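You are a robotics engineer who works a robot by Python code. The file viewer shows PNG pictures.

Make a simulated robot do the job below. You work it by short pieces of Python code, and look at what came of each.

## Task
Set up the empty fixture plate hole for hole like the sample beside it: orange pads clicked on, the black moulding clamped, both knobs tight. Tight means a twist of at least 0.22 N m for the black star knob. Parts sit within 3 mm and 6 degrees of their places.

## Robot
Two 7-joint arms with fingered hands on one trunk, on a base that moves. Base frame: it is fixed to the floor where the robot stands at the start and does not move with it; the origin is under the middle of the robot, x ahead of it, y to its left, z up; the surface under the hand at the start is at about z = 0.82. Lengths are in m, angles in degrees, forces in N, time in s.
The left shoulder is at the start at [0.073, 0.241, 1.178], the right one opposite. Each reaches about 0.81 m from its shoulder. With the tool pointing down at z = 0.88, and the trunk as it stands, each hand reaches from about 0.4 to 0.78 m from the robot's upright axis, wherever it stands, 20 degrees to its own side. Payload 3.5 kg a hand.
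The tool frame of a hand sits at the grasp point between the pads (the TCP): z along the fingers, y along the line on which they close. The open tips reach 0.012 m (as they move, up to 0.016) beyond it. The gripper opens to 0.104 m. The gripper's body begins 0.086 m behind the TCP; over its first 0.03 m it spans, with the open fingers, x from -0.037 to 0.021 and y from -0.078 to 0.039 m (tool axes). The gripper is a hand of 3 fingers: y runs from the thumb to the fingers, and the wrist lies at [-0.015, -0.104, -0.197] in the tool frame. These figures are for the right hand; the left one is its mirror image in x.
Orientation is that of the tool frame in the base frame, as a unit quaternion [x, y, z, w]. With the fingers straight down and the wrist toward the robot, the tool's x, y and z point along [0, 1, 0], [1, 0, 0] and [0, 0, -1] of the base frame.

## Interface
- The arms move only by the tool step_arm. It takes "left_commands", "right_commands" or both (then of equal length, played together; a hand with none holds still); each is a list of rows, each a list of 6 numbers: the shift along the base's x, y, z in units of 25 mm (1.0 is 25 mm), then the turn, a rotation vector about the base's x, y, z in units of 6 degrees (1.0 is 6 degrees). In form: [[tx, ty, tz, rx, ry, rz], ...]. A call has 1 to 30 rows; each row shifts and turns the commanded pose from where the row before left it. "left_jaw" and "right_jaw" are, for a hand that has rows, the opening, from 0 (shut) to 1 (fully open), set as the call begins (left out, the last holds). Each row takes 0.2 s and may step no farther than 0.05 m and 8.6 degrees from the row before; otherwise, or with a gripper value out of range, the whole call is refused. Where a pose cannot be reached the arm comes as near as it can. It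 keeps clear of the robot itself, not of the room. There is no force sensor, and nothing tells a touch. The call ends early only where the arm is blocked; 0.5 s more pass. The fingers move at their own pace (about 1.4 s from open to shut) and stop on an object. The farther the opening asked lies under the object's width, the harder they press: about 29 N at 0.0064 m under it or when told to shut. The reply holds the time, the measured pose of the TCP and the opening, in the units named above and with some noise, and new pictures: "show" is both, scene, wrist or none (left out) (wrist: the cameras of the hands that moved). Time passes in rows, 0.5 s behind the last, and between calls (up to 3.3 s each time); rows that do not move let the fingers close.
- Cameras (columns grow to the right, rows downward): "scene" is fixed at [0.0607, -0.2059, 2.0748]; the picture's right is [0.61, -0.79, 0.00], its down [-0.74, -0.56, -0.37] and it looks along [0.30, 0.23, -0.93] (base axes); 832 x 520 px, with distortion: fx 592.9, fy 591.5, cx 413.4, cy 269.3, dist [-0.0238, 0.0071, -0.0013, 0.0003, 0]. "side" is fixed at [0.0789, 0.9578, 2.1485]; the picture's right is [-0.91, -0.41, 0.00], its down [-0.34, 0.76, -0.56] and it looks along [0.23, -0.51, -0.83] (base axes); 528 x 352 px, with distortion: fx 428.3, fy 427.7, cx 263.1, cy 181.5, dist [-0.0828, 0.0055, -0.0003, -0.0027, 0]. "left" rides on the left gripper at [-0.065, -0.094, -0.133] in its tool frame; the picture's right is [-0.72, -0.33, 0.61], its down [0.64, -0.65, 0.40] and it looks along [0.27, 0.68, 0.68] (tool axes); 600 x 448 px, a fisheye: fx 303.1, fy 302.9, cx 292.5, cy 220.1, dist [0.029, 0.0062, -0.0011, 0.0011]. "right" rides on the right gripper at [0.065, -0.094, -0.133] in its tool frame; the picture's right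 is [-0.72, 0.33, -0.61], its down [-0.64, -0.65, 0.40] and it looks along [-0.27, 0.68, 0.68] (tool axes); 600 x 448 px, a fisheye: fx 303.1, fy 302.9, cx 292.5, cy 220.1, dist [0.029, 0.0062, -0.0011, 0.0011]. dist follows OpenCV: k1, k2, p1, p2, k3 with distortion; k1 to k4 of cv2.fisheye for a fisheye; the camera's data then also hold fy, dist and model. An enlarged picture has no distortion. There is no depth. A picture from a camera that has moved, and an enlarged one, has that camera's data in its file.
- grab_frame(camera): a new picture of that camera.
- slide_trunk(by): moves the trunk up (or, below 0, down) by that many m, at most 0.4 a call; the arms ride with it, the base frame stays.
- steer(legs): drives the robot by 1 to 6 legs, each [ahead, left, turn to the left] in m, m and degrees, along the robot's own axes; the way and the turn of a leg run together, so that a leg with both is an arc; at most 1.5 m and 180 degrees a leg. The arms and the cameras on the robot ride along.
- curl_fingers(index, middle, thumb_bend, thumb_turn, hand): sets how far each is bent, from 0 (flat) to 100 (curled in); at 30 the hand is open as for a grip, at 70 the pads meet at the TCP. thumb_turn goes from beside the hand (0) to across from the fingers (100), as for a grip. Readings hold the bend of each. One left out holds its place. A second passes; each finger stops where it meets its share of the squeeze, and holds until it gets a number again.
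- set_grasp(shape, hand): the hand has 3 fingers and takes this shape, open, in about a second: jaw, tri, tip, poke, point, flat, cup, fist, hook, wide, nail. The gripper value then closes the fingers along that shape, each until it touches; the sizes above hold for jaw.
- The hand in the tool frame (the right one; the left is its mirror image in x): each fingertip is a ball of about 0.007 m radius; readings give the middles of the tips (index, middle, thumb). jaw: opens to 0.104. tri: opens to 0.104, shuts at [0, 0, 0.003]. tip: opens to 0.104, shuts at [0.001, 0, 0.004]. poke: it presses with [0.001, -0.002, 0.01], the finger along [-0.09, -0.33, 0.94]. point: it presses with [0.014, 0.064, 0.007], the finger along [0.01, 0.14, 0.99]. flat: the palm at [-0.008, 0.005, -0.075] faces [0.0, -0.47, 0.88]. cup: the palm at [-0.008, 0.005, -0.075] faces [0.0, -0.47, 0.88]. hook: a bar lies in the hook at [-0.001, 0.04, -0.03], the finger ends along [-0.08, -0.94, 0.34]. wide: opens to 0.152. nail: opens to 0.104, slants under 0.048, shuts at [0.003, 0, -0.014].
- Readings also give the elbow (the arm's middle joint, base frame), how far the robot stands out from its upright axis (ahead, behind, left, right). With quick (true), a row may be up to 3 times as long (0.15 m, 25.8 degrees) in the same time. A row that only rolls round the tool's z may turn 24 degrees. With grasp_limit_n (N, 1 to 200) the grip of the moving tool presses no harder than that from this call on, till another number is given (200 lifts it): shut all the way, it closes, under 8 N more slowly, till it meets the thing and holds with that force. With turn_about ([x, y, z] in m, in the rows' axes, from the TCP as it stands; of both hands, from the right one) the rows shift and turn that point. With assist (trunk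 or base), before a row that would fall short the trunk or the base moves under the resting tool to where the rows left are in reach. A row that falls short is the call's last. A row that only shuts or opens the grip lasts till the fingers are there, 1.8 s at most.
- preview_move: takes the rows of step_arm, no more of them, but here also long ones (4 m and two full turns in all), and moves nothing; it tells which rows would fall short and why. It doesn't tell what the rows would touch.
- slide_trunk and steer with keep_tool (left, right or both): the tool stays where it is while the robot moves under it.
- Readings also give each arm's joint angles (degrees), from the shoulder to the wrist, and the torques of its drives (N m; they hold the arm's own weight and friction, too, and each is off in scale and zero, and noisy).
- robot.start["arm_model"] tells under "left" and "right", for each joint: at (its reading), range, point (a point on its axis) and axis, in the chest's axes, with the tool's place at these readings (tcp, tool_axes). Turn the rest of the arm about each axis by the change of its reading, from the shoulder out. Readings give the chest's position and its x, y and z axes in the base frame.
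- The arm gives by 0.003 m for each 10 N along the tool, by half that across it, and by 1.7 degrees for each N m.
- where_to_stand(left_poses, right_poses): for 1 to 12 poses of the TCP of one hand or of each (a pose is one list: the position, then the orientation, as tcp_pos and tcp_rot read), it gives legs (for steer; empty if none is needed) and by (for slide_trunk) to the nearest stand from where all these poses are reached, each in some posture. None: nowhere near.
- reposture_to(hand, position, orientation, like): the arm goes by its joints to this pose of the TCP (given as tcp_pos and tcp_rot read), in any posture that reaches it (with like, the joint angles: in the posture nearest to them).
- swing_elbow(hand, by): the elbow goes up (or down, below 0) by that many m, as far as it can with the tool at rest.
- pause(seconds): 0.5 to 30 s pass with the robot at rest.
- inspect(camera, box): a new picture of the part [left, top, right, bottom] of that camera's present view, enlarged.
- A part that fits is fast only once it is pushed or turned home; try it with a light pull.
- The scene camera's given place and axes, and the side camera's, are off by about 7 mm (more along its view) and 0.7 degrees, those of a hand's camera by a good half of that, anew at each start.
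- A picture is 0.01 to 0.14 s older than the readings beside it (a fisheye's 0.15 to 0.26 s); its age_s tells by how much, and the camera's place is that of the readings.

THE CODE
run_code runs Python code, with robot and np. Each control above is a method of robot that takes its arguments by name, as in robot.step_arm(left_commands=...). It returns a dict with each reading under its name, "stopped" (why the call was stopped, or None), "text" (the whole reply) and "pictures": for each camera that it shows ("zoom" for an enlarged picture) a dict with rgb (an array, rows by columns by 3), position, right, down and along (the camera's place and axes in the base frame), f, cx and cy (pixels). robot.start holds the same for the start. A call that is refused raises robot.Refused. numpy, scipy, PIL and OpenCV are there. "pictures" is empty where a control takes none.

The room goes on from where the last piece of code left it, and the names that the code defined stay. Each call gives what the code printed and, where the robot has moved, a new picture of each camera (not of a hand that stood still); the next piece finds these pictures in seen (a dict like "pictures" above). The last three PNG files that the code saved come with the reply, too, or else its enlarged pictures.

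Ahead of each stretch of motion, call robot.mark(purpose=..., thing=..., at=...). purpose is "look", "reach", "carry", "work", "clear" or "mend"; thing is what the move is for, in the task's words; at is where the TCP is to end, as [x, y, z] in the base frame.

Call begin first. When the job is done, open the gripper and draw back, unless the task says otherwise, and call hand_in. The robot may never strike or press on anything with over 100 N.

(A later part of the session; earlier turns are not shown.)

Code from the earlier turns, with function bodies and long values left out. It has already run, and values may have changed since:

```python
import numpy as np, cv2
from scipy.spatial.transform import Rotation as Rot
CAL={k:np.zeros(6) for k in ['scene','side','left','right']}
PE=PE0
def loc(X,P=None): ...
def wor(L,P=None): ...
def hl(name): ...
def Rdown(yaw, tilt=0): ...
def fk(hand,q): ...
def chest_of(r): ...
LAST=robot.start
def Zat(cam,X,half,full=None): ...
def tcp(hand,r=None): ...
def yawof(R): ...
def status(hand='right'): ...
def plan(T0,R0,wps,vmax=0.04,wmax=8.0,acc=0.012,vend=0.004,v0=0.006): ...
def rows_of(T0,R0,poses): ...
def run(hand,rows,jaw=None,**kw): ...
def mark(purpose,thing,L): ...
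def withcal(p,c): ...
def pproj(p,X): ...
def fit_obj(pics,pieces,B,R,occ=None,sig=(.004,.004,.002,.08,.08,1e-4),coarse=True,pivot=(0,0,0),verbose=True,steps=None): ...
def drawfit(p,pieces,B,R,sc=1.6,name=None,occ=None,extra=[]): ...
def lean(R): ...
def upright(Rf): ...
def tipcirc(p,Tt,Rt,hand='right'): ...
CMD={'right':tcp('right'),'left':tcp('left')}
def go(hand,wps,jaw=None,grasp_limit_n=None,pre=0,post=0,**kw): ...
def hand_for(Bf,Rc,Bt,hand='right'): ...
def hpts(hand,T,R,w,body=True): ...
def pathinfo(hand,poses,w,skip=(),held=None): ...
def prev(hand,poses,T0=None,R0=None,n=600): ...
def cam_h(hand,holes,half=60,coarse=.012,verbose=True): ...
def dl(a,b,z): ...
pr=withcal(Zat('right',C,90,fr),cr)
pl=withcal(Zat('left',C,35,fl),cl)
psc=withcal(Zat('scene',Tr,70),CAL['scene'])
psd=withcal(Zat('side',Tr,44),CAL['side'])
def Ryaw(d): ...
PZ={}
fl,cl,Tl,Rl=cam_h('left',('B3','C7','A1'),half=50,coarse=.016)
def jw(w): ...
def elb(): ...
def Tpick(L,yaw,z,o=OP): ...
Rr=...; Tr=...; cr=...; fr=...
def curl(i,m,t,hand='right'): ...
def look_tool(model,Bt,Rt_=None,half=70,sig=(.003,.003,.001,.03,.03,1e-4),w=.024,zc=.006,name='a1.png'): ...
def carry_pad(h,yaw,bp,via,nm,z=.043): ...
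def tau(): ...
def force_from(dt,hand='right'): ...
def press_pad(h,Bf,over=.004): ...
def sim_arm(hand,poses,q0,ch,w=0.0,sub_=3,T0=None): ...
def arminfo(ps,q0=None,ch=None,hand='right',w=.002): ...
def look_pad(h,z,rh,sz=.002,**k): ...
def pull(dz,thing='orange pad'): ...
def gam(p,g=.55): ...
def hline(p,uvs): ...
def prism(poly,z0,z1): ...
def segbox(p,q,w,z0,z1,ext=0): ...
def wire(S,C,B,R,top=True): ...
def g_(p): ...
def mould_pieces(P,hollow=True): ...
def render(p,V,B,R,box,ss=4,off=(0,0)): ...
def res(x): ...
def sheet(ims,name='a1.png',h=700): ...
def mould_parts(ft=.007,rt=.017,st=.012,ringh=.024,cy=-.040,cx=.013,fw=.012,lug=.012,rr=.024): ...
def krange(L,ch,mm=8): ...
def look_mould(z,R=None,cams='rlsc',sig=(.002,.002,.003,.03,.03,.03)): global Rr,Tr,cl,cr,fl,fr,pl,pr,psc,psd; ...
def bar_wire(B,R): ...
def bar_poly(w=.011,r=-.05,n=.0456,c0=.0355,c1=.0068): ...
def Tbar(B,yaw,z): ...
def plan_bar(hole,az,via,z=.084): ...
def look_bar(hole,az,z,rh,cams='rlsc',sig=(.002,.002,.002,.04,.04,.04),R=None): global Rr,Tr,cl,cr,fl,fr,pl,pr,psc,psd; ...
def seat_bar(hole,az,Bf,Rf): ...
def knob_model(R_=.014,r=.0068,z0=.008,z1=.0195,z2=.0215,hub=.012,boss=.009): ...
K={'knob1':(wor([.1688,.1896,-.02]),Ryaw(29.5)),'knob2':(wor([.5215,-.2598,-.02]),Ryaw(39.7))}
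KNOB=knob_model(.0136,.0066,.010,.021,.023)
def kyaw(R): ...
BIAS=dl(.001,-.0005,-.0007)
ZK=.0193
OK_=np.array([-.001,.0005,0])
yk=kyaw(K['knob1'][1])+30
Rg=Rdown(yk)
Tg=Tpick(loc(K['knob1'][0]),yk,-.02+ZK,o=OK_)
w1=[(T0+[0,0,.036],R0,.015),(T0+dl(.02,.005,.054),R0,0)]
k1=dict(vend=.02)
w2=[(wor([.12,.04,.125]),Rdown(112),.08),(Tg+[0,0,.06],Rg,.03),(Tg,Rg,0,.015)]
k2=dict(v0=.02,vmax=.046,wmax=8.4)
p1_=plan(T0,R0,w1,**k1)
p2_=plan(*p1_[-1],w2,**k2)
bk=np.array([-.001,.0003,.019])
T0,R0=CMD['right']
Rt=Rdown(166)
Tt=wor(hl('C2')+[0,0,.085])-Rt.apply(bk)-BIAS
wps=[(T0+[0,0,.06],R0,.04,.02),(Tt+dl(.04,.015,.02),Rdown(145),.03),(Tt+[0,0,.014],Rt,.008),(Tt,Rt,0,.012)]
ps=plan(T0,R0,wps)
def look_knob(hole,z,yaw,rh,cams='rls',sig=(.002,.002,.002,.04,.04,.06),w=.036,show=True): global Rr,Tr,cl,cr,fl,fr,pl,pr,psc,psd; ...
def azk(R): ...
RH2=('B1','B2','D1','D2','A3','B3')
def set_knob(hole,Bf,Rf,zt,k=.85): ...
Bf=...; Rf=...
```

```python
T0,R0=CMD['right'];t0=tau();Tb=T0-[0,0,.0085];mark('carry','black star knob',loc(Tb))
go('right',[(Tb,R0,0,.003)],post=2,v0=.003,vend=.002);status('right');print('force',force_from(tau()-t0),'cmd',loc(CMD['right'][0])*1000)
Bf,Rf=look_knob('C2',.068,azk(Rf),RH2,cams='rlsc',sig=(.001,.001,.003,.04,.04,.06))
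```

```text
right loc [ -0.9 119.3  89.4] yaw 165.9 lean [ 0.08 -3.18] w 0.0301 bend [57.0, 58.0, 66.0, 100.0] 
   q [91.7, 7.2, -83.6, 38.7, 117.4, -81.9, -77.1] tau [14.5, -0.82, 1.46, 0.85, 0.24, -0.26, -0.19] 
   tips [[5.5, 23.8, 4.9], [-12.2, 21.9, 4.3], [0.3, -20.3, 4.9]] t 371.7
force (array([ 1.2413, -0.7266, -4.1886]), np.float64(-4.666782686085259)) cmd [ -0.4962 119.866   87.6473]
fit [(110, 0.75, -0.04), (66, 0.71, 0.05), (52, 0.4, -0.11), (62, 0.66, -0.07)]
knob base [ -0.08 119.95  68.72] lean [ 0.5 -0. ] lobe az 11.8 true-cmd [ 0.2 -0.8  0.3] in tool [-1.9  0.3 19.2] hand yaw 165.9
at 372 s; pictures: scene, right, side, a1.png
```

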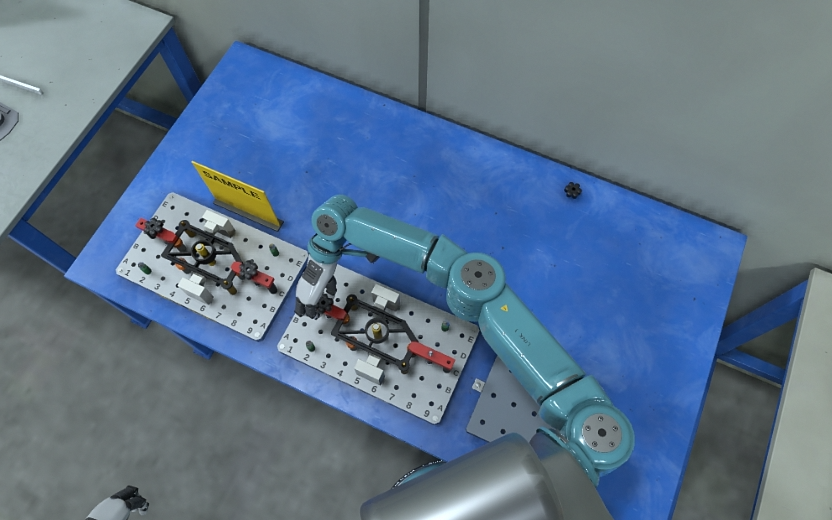

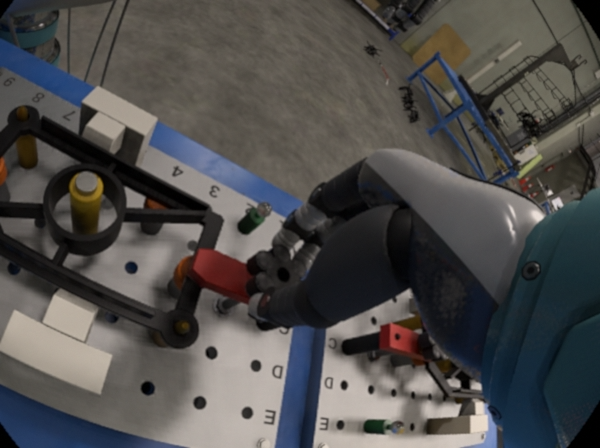

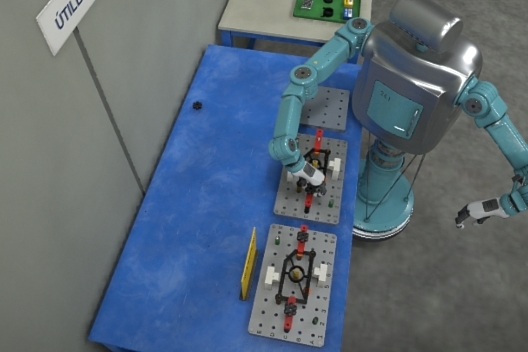

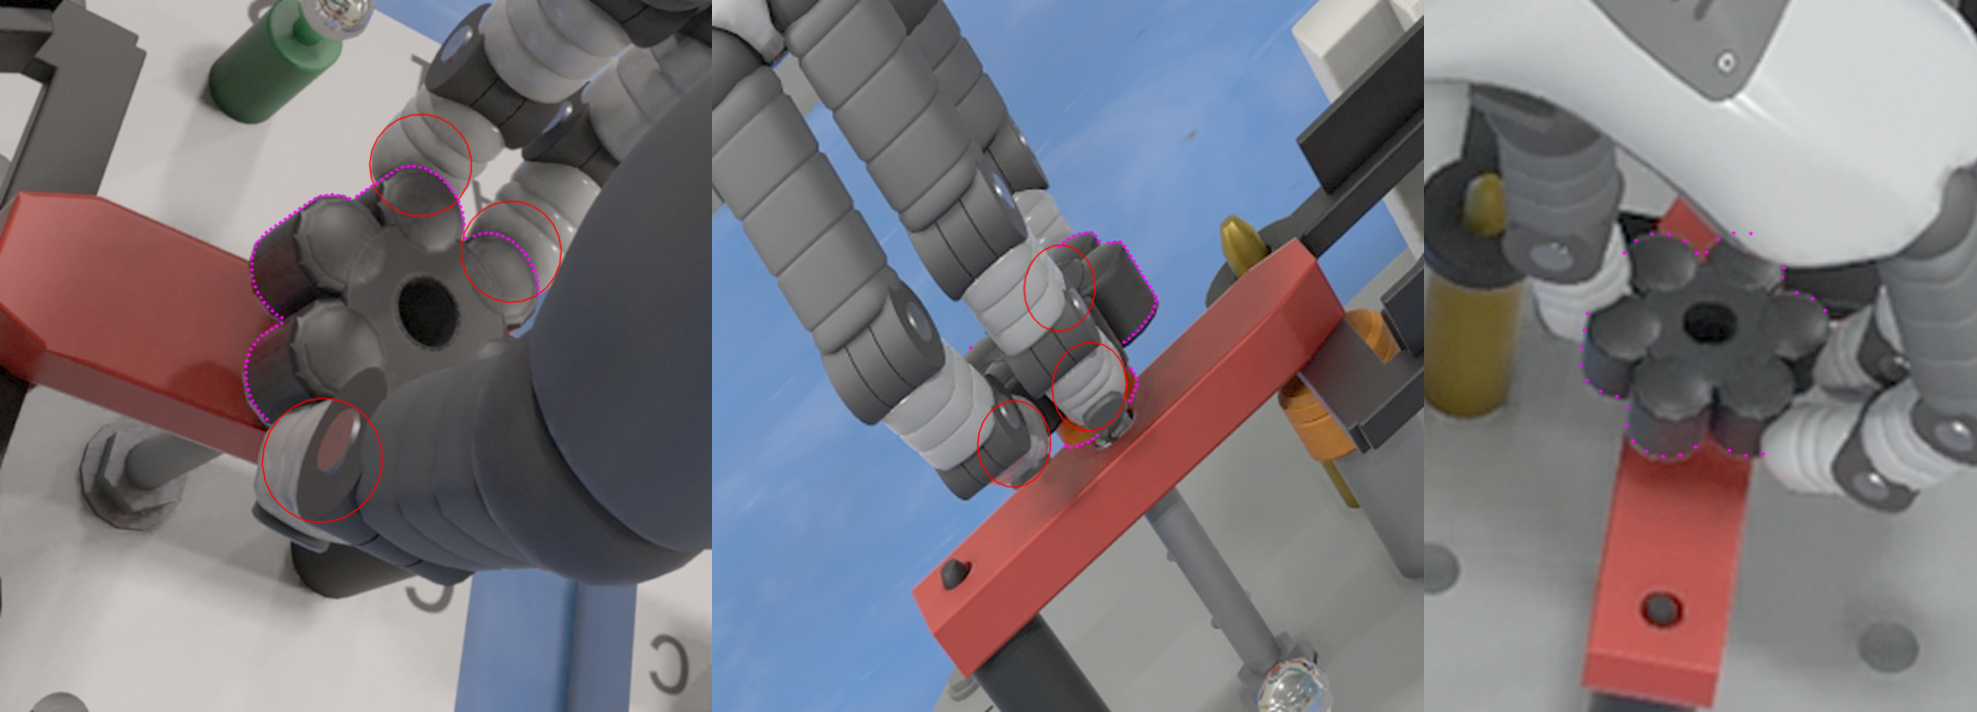

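```python
def biasC2(y): u=(166-y)/170;return dl(*(np.array([.0003,-.0007,-.0023])*(1-u)+np.array([.0023,.0002,-.0007])*u))
def ease(n,na=2):
    v=np.minimum(np.minimum((np.arange(n)+1)/(na+1),(n-np.arange(n))/(na+1)),1);return np.cumsum(v)/v.sum()
def twist_poses(hole,ang,n,dz=0,bias=biasC2,na=2,start=None):
    T0,R0=CMD['right'] if start is None else start;y0=yawof(R0);y0=y0+360 if y0<-100 else y0;H=wor(hl(hole));ps=[]
    for u in ease(n,na):
        Rz=Rot.from_euler('z',ang*u,degrees=True);ps.append((H+Rz.apply(T0+bias(y0)-H)-bias(y0+ang*u)+[0,0,dz*u],Rz*R0))
    return ps
def play(ps,jaw=None,pre=0,post=0,**kw):
    rows=[[0.]*6]*pre+rows_of(*CMD['right'],ps)+[[0.]*6]*post;old=CMD['right'];CMD['right']=ps[-1]
    try:return run('right',rows,jaw,**kw)
    except robot.Refused:
        CMD['right']=old;raise
ps=twist_poses('C2',-180,23,dz=-.0007,na=1);print(max(np.linalg.norm(r[3:]) for r in rows_of(*CMD['right'],ps))*6);arminfo(ps,w=.1);pathinfo('right',ps,.034,skip=('studC2',))
if prev('right',ps):
    t0=tau();mark('work','black star knob',loc(ps[-1][0]));play(ps,post=2);status('right');print(elb(),'cmd',loc(CMD['right'][0])*1000)
    Bf,Rf=look_knob('C2',.068,11.8,RH2,cams='rls',sig=(.001,.001,.002,.03,.03,.1))
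```

```text
8.181818181818205
elbow z [295, 290, 286, 284, 284, 285, 287, 288, 287, 285, 283, 281, 279, 279, 279, 280, 282, 285, 289, 293, 297, 300, 304]
margin [32, 37, 40, 43, 46, 48, 49, 49, 49, 49, 48, 44, 38, 33, 28, 23, 18, 14, 11, 9, 6, 5, 5] qend [  93.   -6.  -92.   57.   59. -110.  134.] elbow [  19. -129.  305.]
parts [12, 11, 10, 10, 10, 10, 10, 9, 9, 9, 9, 10, 10, 10, 10, 10, 11, 11, 12, 12, 11, 10, 10] barL
env [75, 75, 71, 67, 64, 62, 60, 60, 61, 62, 65, 68, 71, 72, 73, 73, 73, 73, 73, 73, 73, 72, 72] sparts:30
every row is in reach
right loc [ -3.  118.6  85.6] yaw -13.8 lean [-0.13  3.03] w 0.0282 bend [58.0, 59.0, 65.0, 100.0] 
   q [95.8, -5.6, -96.5, 57.7, 63.9, -107.8, 135.4] tau [14.75, -2.07, 2.37, -0.02, -1.46, 0.98, 0.2] 
   tips [[5.9, 22.2, 3.6], [-10.1, 21.8, 4.2], [-0.6, -19.8, 4.6]] t 376.8
[  21. -128.  315.] cmd [ -2.221  120.5812  85.2532]
fit [(131, 0.92, -0.03), (107, 0.55, -0.02), (67, 0.75, -0.07)]
knob base [  0.54 119.84  67.7 ] lean [-1.6  0.4] lobe az 24.6 true-cmd [ 1.  -2.6 -0.1] in tool [ 1.3  1.6 17.6] hand yaw -13.8
at 377 s; pictures: scene, right, side, a1.png
```

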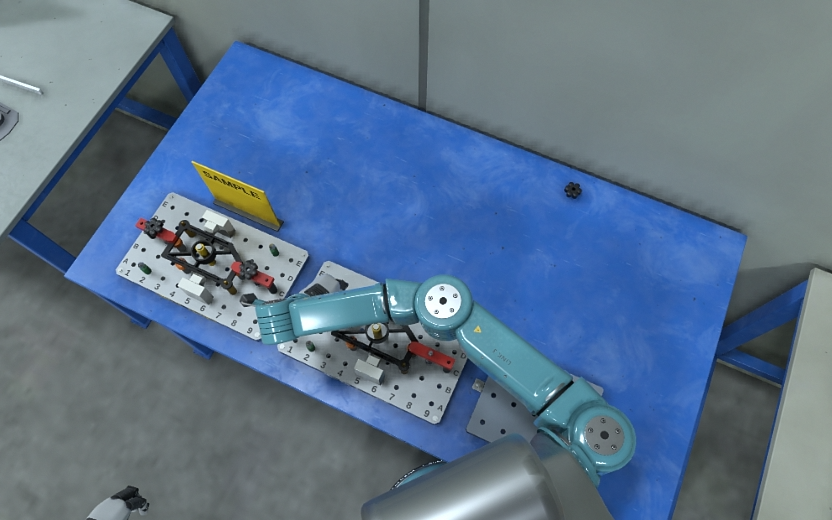

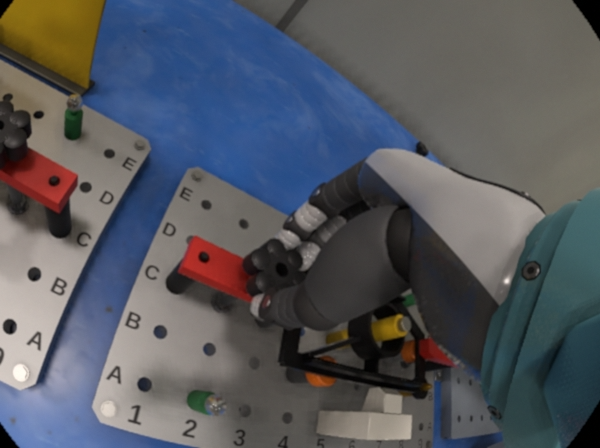

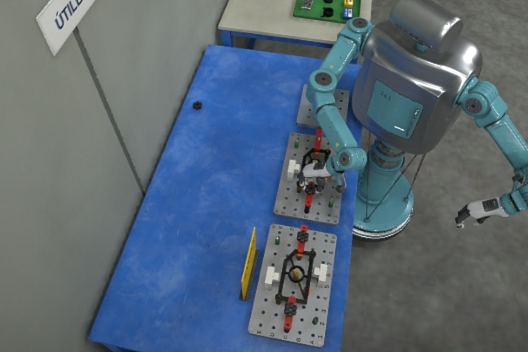

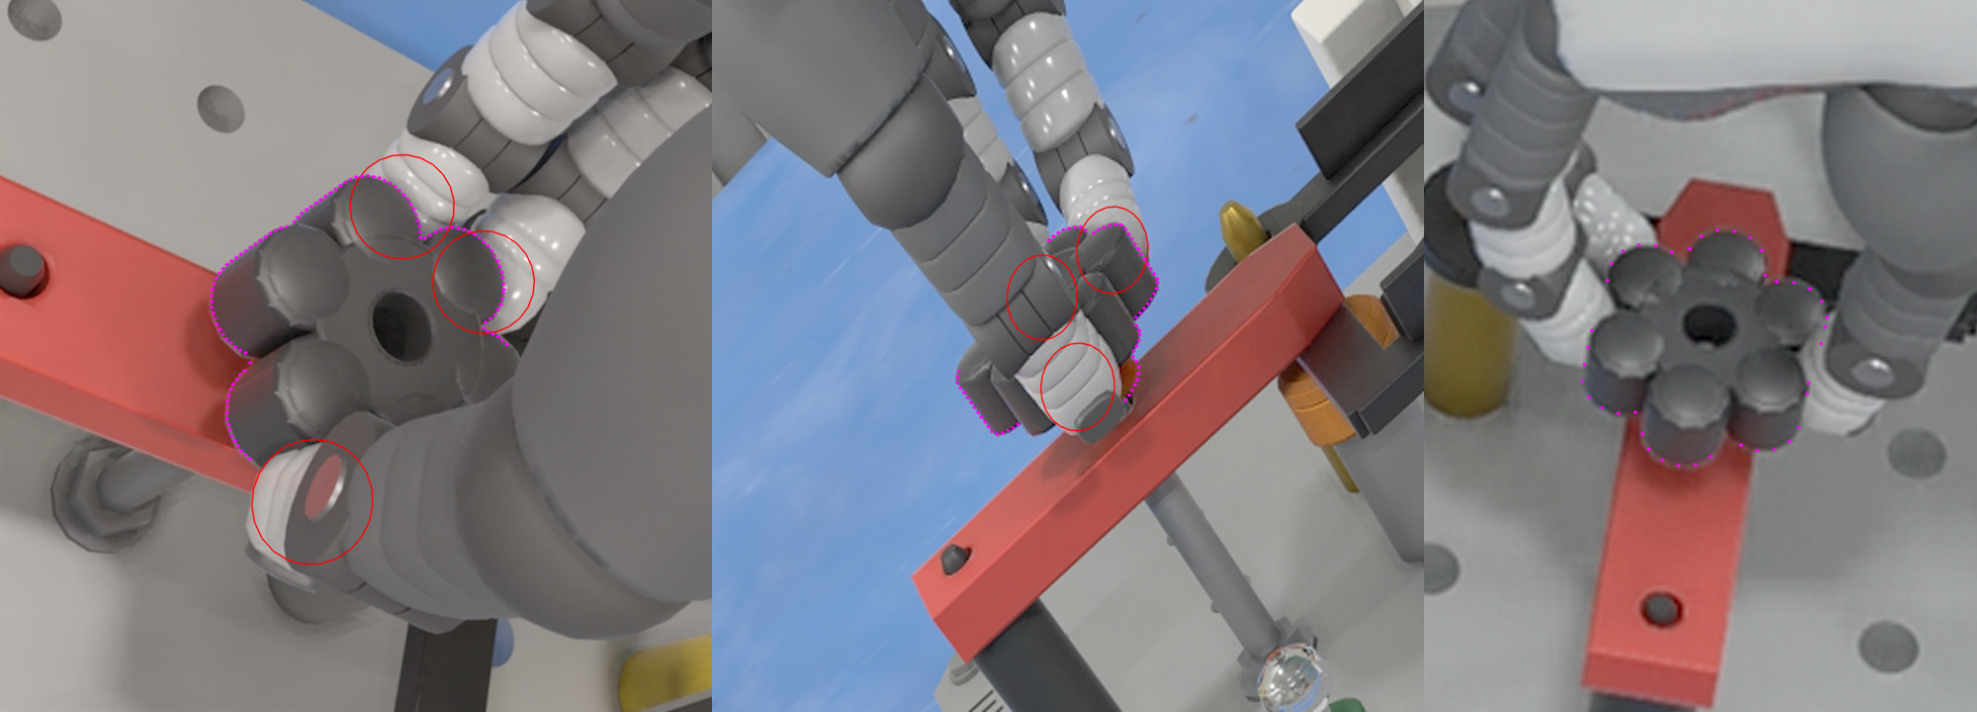

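```python
def wrench(dt,P,sd=np.array([.6,.6,.3,.3,.12,.12,.06])):
    q=np.array(LAST['right_joint angles']);t,Rr_,pts,axs=fk('right',q);cp,cR=chest_of(LAST);pts=pts@cR.T+cp;axs=axs@cR.T
    J=np.c_[np.cross(axs,P-pts),axs];pri=np.array([20,20,20,.15,.15,1.])
    A=np.r_[J/sd[:,None],np.diag(1/pri)];w=np.linalg.lstsq(A,np.r_[dt/sd,np.zeros(6)],rcond=None)[0];C_=np.linalg.inv(A.T@A)
    Ri=Ryaw(0).inv();print('hand on knob: F',Ri.apply(w[:3]).round(1),'M',Ri.apply(w[3:]).round(2),'sd Mz %.2f'%np.sqrt(C_[5,5]));return w
tA=tau();mark('work','black star knob',loc(CMD['right'][0]))
run('right',[[0.]*6]*3,jw(.048));status('right');wrench(tA-tau(),wor([0,.12,.083]))
Bf,Rf=look_knob('C2',.0677,24.6,RH2,cams='rls',sig=(.001,.001,.002,.03,.03,.1),w=.048)
```

```text
right loc [ -1.8 119.8  83.8] yaw -14.0 lean [0.05 3.4 ] w 0.0489 bend [51.0, 51.0, 51.0, 100.0] 
   q [95.7, -5.8, -96.7, 57.3, 63.7, -107.4, 135.4] tau [14.97, -0.63, 2.67, 0.55, -0.48, -0.39, -0.16] 
   tips [[5.9, 31.6, 3.9], [-10.2, 32.1, 4.0], [0.0, -31.6, 2.7]] t 378.4
hand on knob: F [ 0.6  7.6 -3.5] M [ 0.02 -0.21 -0.13] sd Mz 0.10
fit [(147, 0.88, -0.06), (91, 0.55, -0.04), (73, 0.71, -0.05)]
knob base [  0.52 119.91  67.72] lean [-1.5  0.1] lobe az 24.8 true-cmd [ 1.2 -0.1 -2. ] in tool [-1.1  1.9 15.4] hand yaw -13.8
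at 378 s; pictures: scene, right, side, a1.png
```

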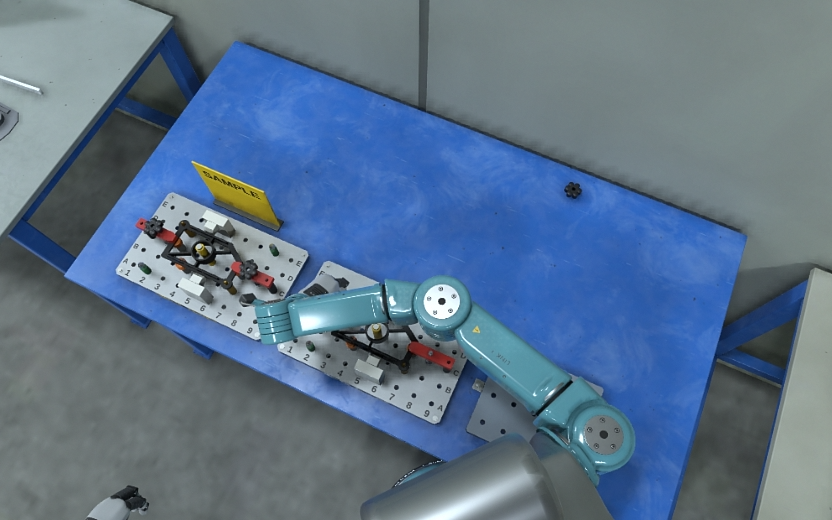

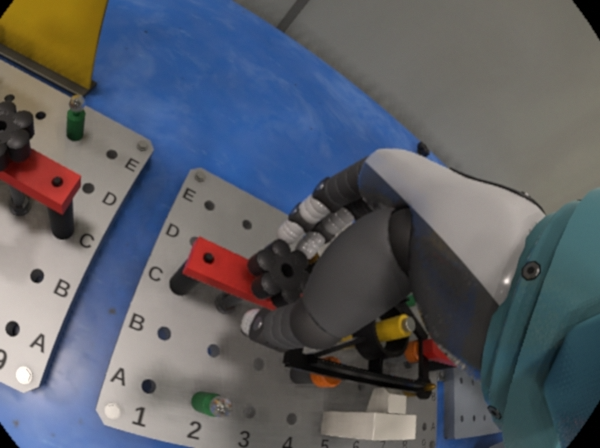

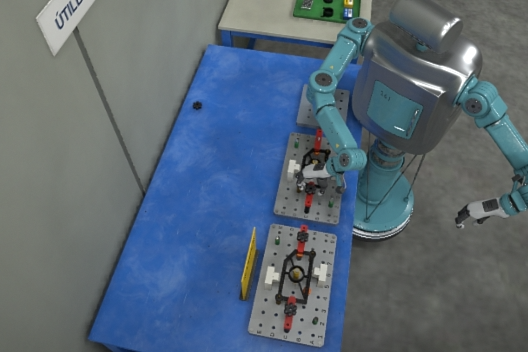

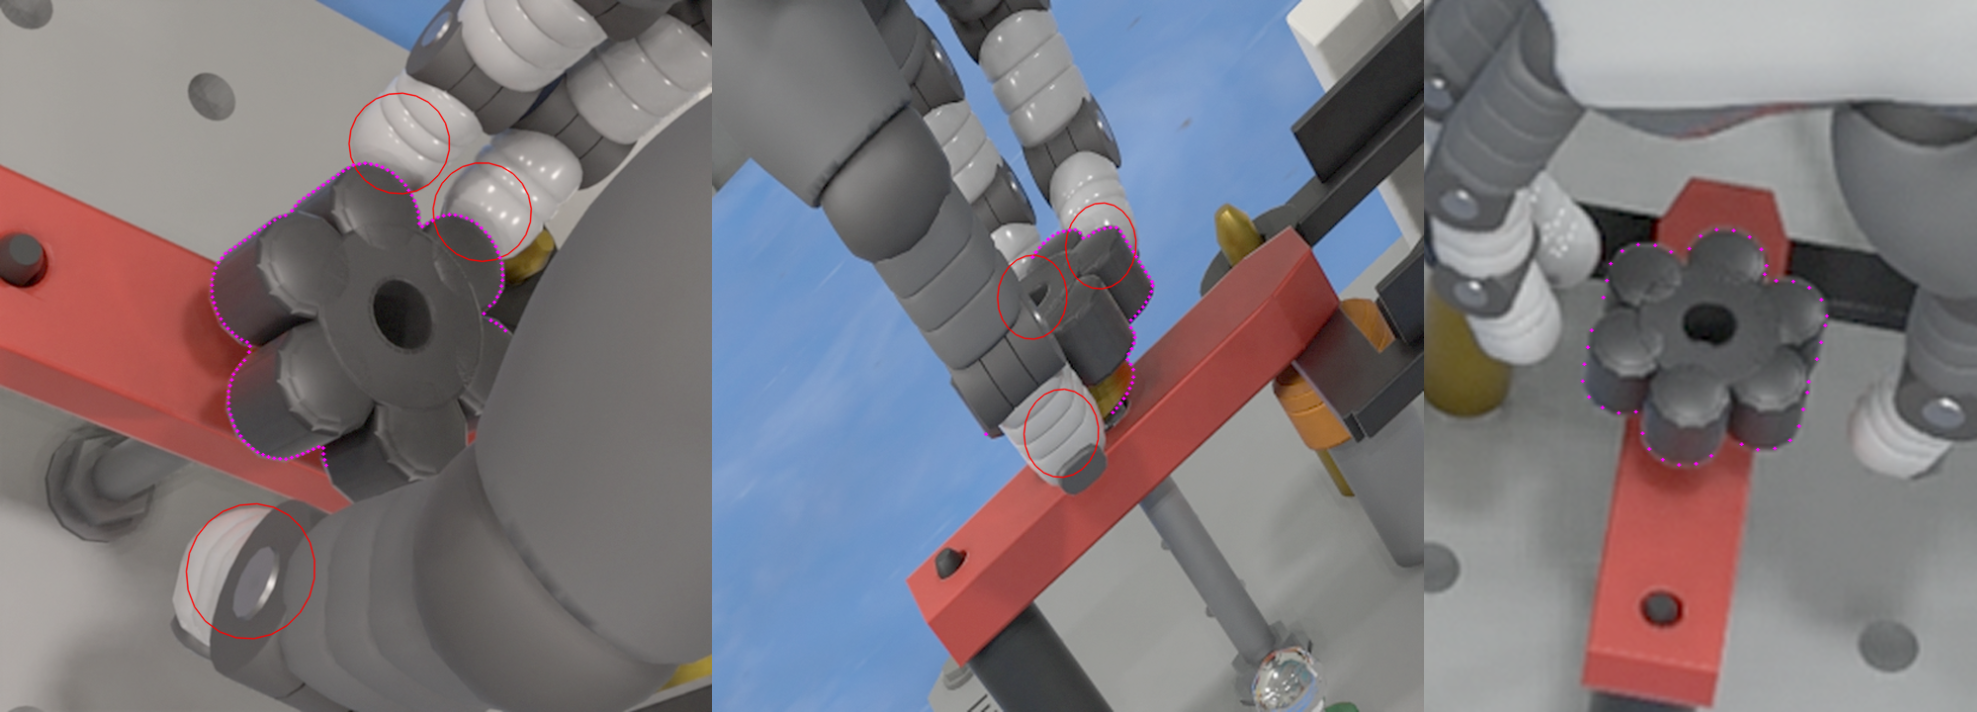

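```python
def biasC2(y): u=(166-y)/180;return dl(*(np.array([.0004,-.0006,-.0023])*(1-u)+np.array([.0012,-.0001,-.002])*u))
OG=np.array([.0028,.0005,0])
def kpose(hole,yaw,zb,bias): R=Rdown(yaw);return wor(hl(hole)+[0,0,zb+ZK])-R.apply(OG)-bias(yaw),R
def kyaw_now(): y=yawof(CMD['right'][1]);return y+360 if y<-100 else y
def sweep(hole,y1,zb0,zb1,n,bias,na=2):
    """roll about the stud from the present commanded pose; any present offset fades out"""
    T0,R0=CMD['right'];y0=kyaw_now();Tn,Rn=kpose(hole,y0,zb0,bias);dT=T0-Tn;dR=(Rn.inv()*R0).as_rotvec();ps=[]
    for u in ease(n,na):
        T,R=kpose(hole,y0+(y1-y0)*u,zb0+(zb1-zb0)*u,bias);k=max(0,1-u*2);ps.append((T+dT*k,R*Rot.from_rotvec(dR*(1-u))))
    return ps
def prevq(ps):
    t=robot.preview_move(right_commands=rows_of(*CMD['right'],ps))['text'];ok=t.startswith('every row')
    if not ok:print(t)
    return ok
ps=sweep('C2',166.8,.0677,.0677,12,biasC2);print(max(np.linalg.norm(r[3:]) for r in rows_of(*CMD['right'],ps))*6);arminfo(ps,w=.1);pathinfo('right',ps,.053,skip=('studC2',))
if prevq(ps):
    mark('reach','black star knob',loc(ps[-1][0]));r=play(ps,jaw=jw(.053),post=2,quick=True);status('right');print(elb(),r['text'][:120])
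    Bf,Rf=look_knob('C2',.0677,24.8,RH2,cams='rlsc',sig=(.001,.001,.002,.03,.03,.1),w=.053)
```

```text
18.08302834492286
elbow z [321, 329, 338, 341, 339, 335, 329, 317, 300, 289, 287, 288]
margin [9, 15, 23, 33, 42, 46, 48, 50, 47, 41, 35, 32] qend [ 89.   9. -76.  43. 110. -82. -77.] elbow [  91. -165.  289.]
parts [17, 19, 18, 15, 13, 12, 12, 11, 13, 15, 18, 20] black2
env [73, 73, 74, 75, 69, 64, 58, 57, 61, 69, 76, 77] sparts:26
right loc [  1.1 123.2  87.4] yaw 167.0 lean [-0.06  0.1 ] w 0.0518 bend [49.0, 50.0, 50.0, 100.0] 
   q [91.0, 9.5, -82.1, 42.6, 116.2, -79.7, -78.3] tau [16.44, -1.92, 2.65, 0.86, 0.87, -0.07, -0.19] 
   tips [[6.1, 33.0, 3.9], [-10.9, 33.1, 4.0], [0.8, -33.8, 2.7]] t 381.9
[  90. -164.  294.] clock: 381.9
left_tcp_pos: [-0.259, 0.1451, 1.0109]
left_tcp_rot: [0.558, 0.83, -0.002, 0.0]
left_gripper_width: 0.0265

fit [(153, 0.85, -0.04), (69, 0.67, -0.02), (74, 0.62, -0.09), (79, 0.76, -0.02)]
knob base [ -0.17 119.99  68.1 ] lean [ 0.8 -0.4] lobe az 24.6 true-cmd [ 0.4 -0.8 -1.9] in tool [ 2.7  0.7 19.3] hand yaw 167.1
at 382 s; pictures: scene, right, side, a1.png
```

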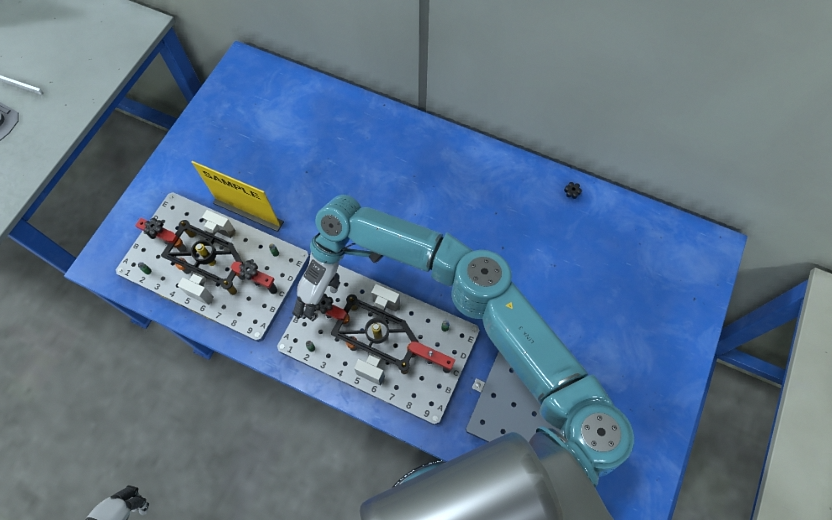

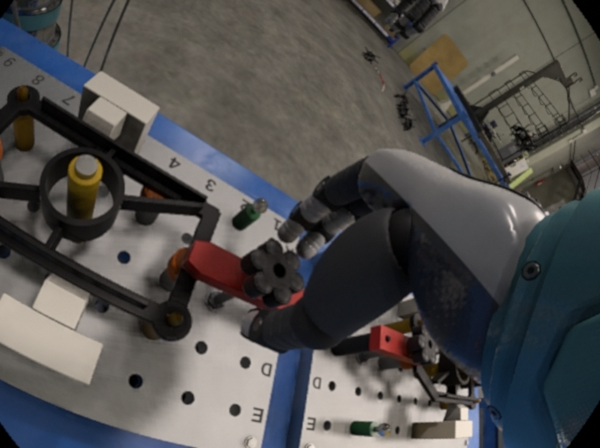

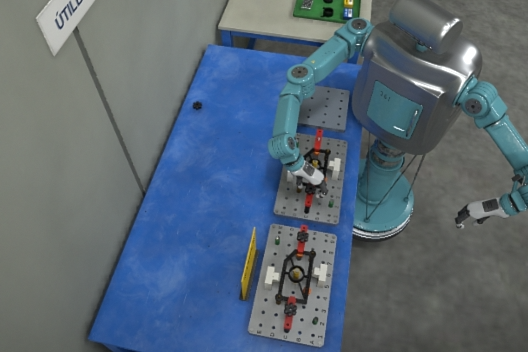

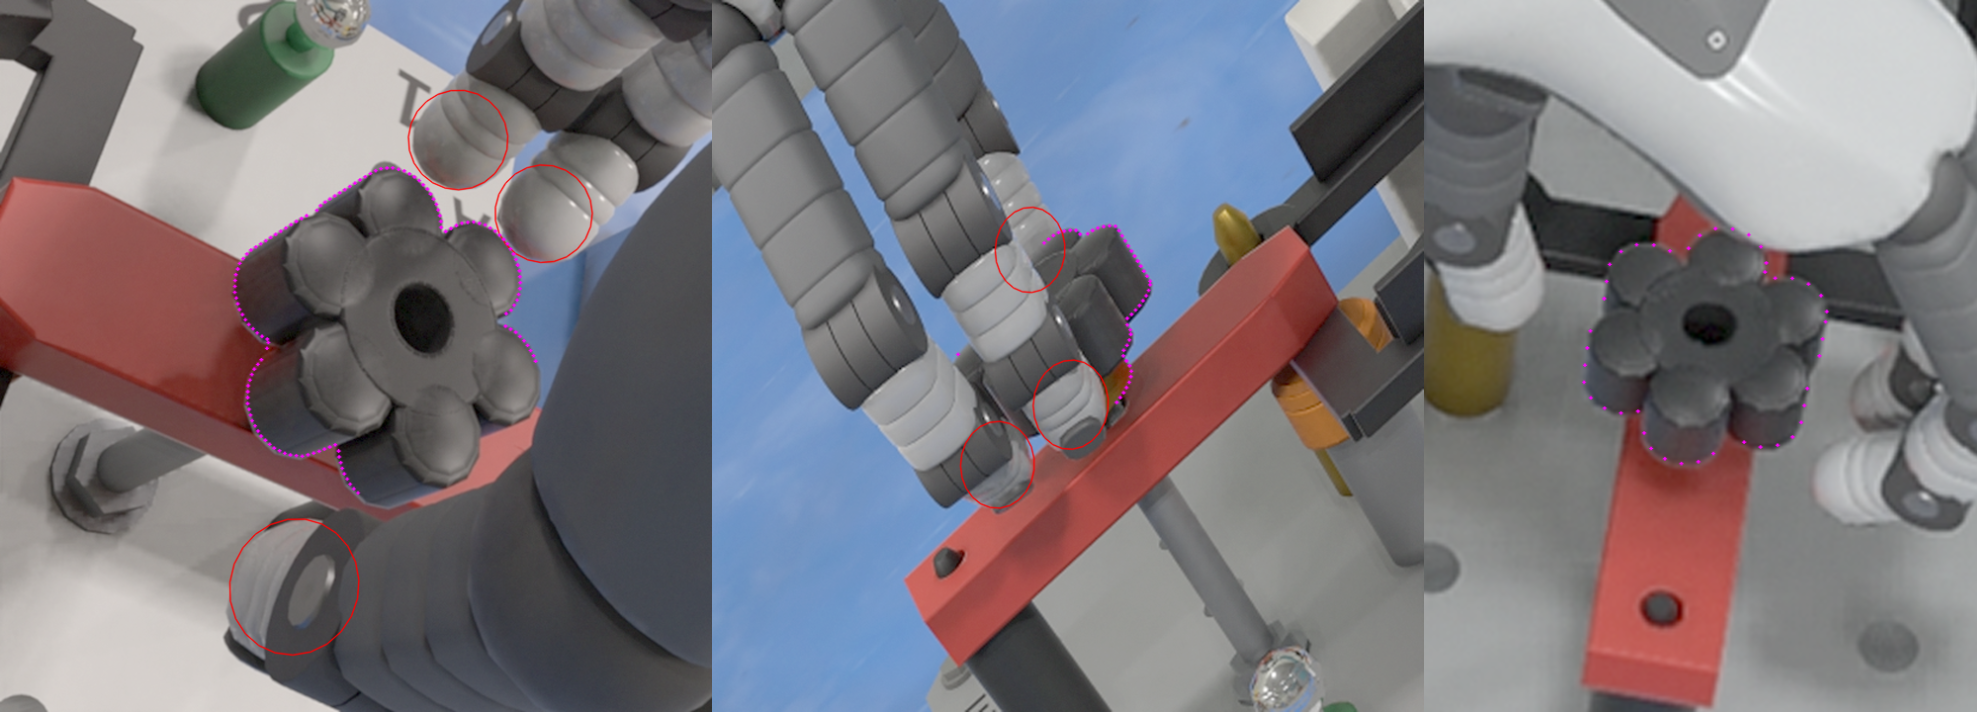

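```python
FIX=(1e-4,1e-4,.002,1e-4,1e-4,.1)
ps=sweep('C2',-13.4,.0680,.0669,13,biasC2);arminfo(ps,w=.1)
if prevq(ps):
    mark('work','black star knob',loc(ps[-1][0]));r=play(ps,jaw=0,pre=2,post=2,quick=True,grasp_limit_n=12);status('right');print(elb());tA=tau()
    wrench(tA-np.array([14.97,-0.63,2.67,0.55,-0.48,-0.39,-0.16]),wor([0,.12,.083]))
    Bf,Rf=look_knob('C2',.0674,24.6,RH2,cams='rls',sig=FIX)
```

```text
elbow z [292, 287, 289, 296, 301, 299, 296, 294, 294, 295, 298, 302, 306]
margin [35, 40, 46, 49, 50, 48, 41, 30, 20, 12, 6, 3, 3] qend [  94.   -8.  -92.   53.   59. -111.  130.] elbow [  11. -126.  306.]
right loc [ -2.3 117.   87.4] yaw -13.4 lean [ 0.06 -0.1 ] w 0.0274 bend [59.0, 61.0, 59.0, 100.0] 
   q [96.0, -7.6, -96.4, 53.5, 64.2, -109.3, 131.3] tau [14.94, -2.34, 2.32, 0.71, -0.35, 0.26, -0.12] 
   tips [[5.9, 20.8, 4.1], [-11.2, 19.0, 3.0], [-1.3, -22.1, 3.1]] t 386.3
[  11. -125.  315.]
hand on knob: F [-1.3  2.2 -2.1] M [-0.01 -0.08 -0.01] sd Mz 0.10
fit [(127, 0.78, -0.09), (98, 0.6, -0.0), (63, 0.81, -0.09)]
knob base [  0.09 120.06  67.42] lean [-0.  0.] lobe az 26.8 true-cmd [ 2.  -0.3 -1.5] in tool [ 2.9 -0.3 19.3] hand yaw -13.6
at 386 s; pictures: scene, right, side, a1.png
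```

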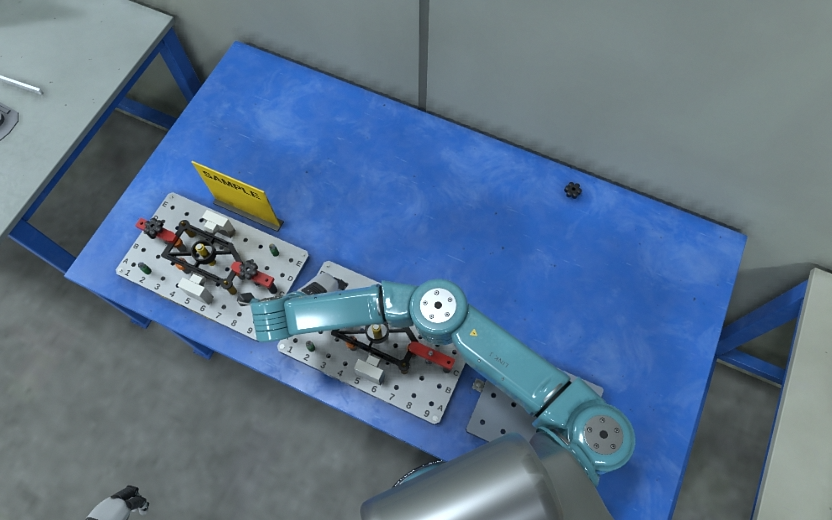

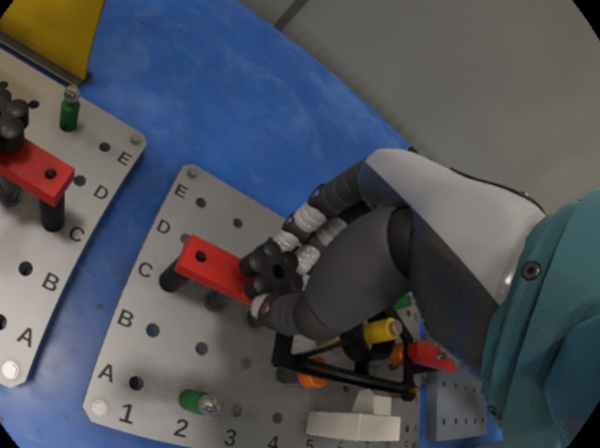

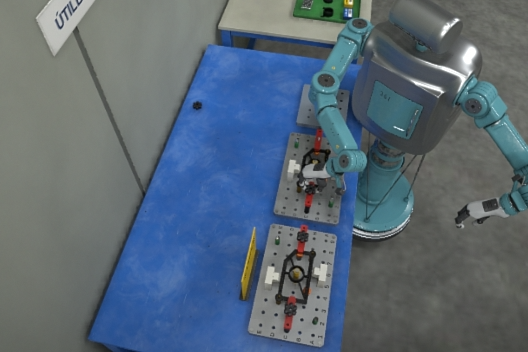

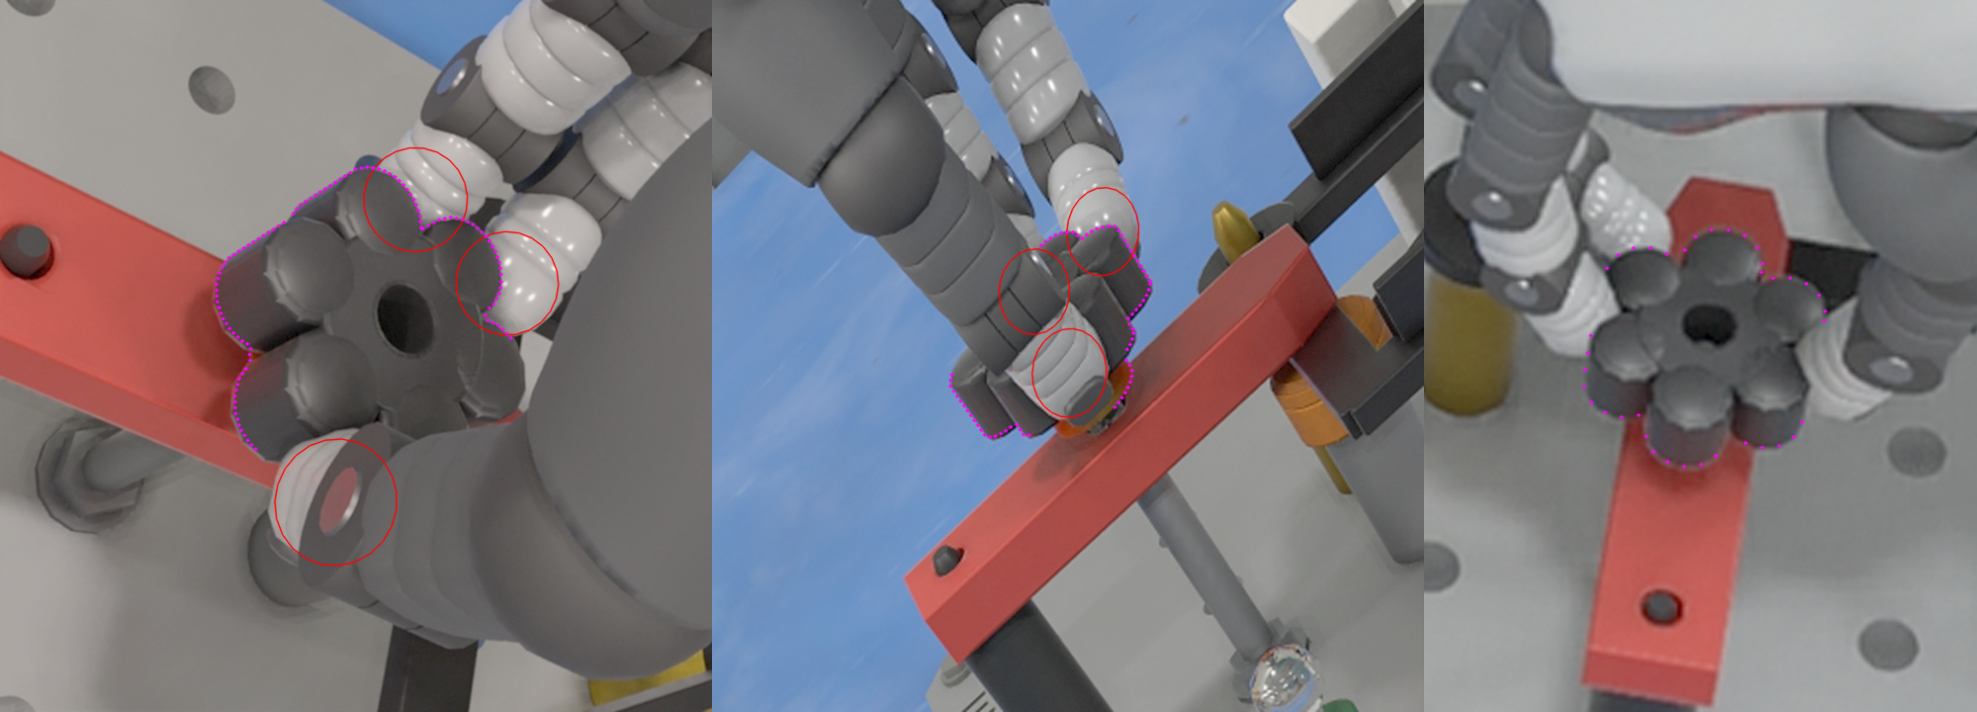

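```python
def back(hole,y1,zb,bias,n=11):
    ps=sweep(hole,y1,zb,zb,n,bias)
    if not prevq(ps): raise RuntimeError('back')
    mark('reach','black star knob',loc(ps[-1][0]));return play(ps,jaw=jw(.052),pre=2,quick=True)
def turn(hole,y1,zb,bias,n=12,lim=12,quick=True,na=2,pre=2):
    y0=kyaw_now();ps=sweep(hole,y1,zb,zb-(y0-y1)/360*.00125-.0003,n,bias,na)
    if not prevq(ps): raise RuntimeError('turn')
    mark('work','black star knob',loc(ps[-1][0]));kw=dict(quick=True) if quick else {}
    return play(ps,jaw=0,pre=pre,post=2,grasp_limit_n=lim,**kw)
zb=loc(Bf)[2];az=azk(Rf)%60
def near(x,t): return x+60*round((t-x)/60)
for i in range(4):
    yh=near(az-40.4,166);r=back('C2',yh,zb,biasC2)
    if r['stopped']:break
    r=turn('C2',yh-180,zb,biasC2)
    if r['stopped']:break
    Bf,Rf=look_knob('C2',zb-.00063,az,RH2,cams='rls',sig=FIX,show=(i==3));lag=(azk(Rf)-yawof(Rr)-40.4+30)%60-30
    print(' stroke',i,'t',LAST['clock'],'dz %.2f'%((loc(Bf)[2]-zb)*1000),'lag %.1f'%lag,'w',LAST['right_gripper_width'],tau(),elb());dz=loc(Bf)[2]-zb;zb=loc(Bf)[2];az=azk(Rf)%60
    if abs(lag)>7 or dz>-.0003:break
```

```text
fit [(129, 0.89, -0.07), (89, 0.64, 0.07), (60, 0.54, -0.11)]
knob base [  0.04 120.    66.98] lean [-0.  0.] lobe az 31.3 true-cmd [ 1.9 -0.4 -1.8] in tool [ 2.7 -0.2 19. ] hand yaw -13.1
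 stroke 0 t 394.9 dz -0.44 lag 4.0 w 0.0275 [16.85 -0.59  2.02 -0.36 -1.94  0.18  0.25] [   9. -128.  312.]
fit [(132, 0.85, -0.08), (90, 0.61, 0.01), (65, 0.74, -0.07)]
knob base [  0.01 120.04  66.24] lean [-0.  0.] lobe az 30.0 true-cmd [ 1.7 -0.7 -1.8] in tool [ 3.2 -0.1 19.3] hand yaw -9.3
 stroke 1 t 403.4 dz -0.74 lag -1.1 w 0.027 [15.21 -1.17  2.56  0.99 -0.67 -0.09 -0.15] [  21. -131.  302.]
fit [(126, 0.8, -0.09), (95, 0.58, -0.03), (65, 0.68, -0.11)]
knob base [  0.13 120.03  65.57] lean [-0.  0.] lobe az 31.8 true-cmd [ 0.8 -0.8 -1.6] in tool [ 3.5  0.8 19.5] hand yaw -10.1
 stroke 2 t 412.2 dz -0.67 lag 1.5 w 0.0275 [16.98  0.31  2.29 -0.16 -2.34  0.27  0.3 ] [  19. -127.  308.]
fit [(127, 0.87, -0.1), (91, 0.6, 0.01), (64, 0.77, -0.06)]
knob base [  0.02 120.02  64.98] lean [-0.  0.] lobe az 33.7 true-cmd [ 1.1 -0.5 -1.3] in tool [ 3.   0.5 19.7] hand yaw -8.5
 stroke 3 t 421.1 dz -0.59 lag 1.8 w 0.0252 [15.2  -0.68  2.15 -0.22 -1.56  0.01  0.17] [  23. -128.  310.]
at 421 s; pictures: scene, right, side, a1.png
```

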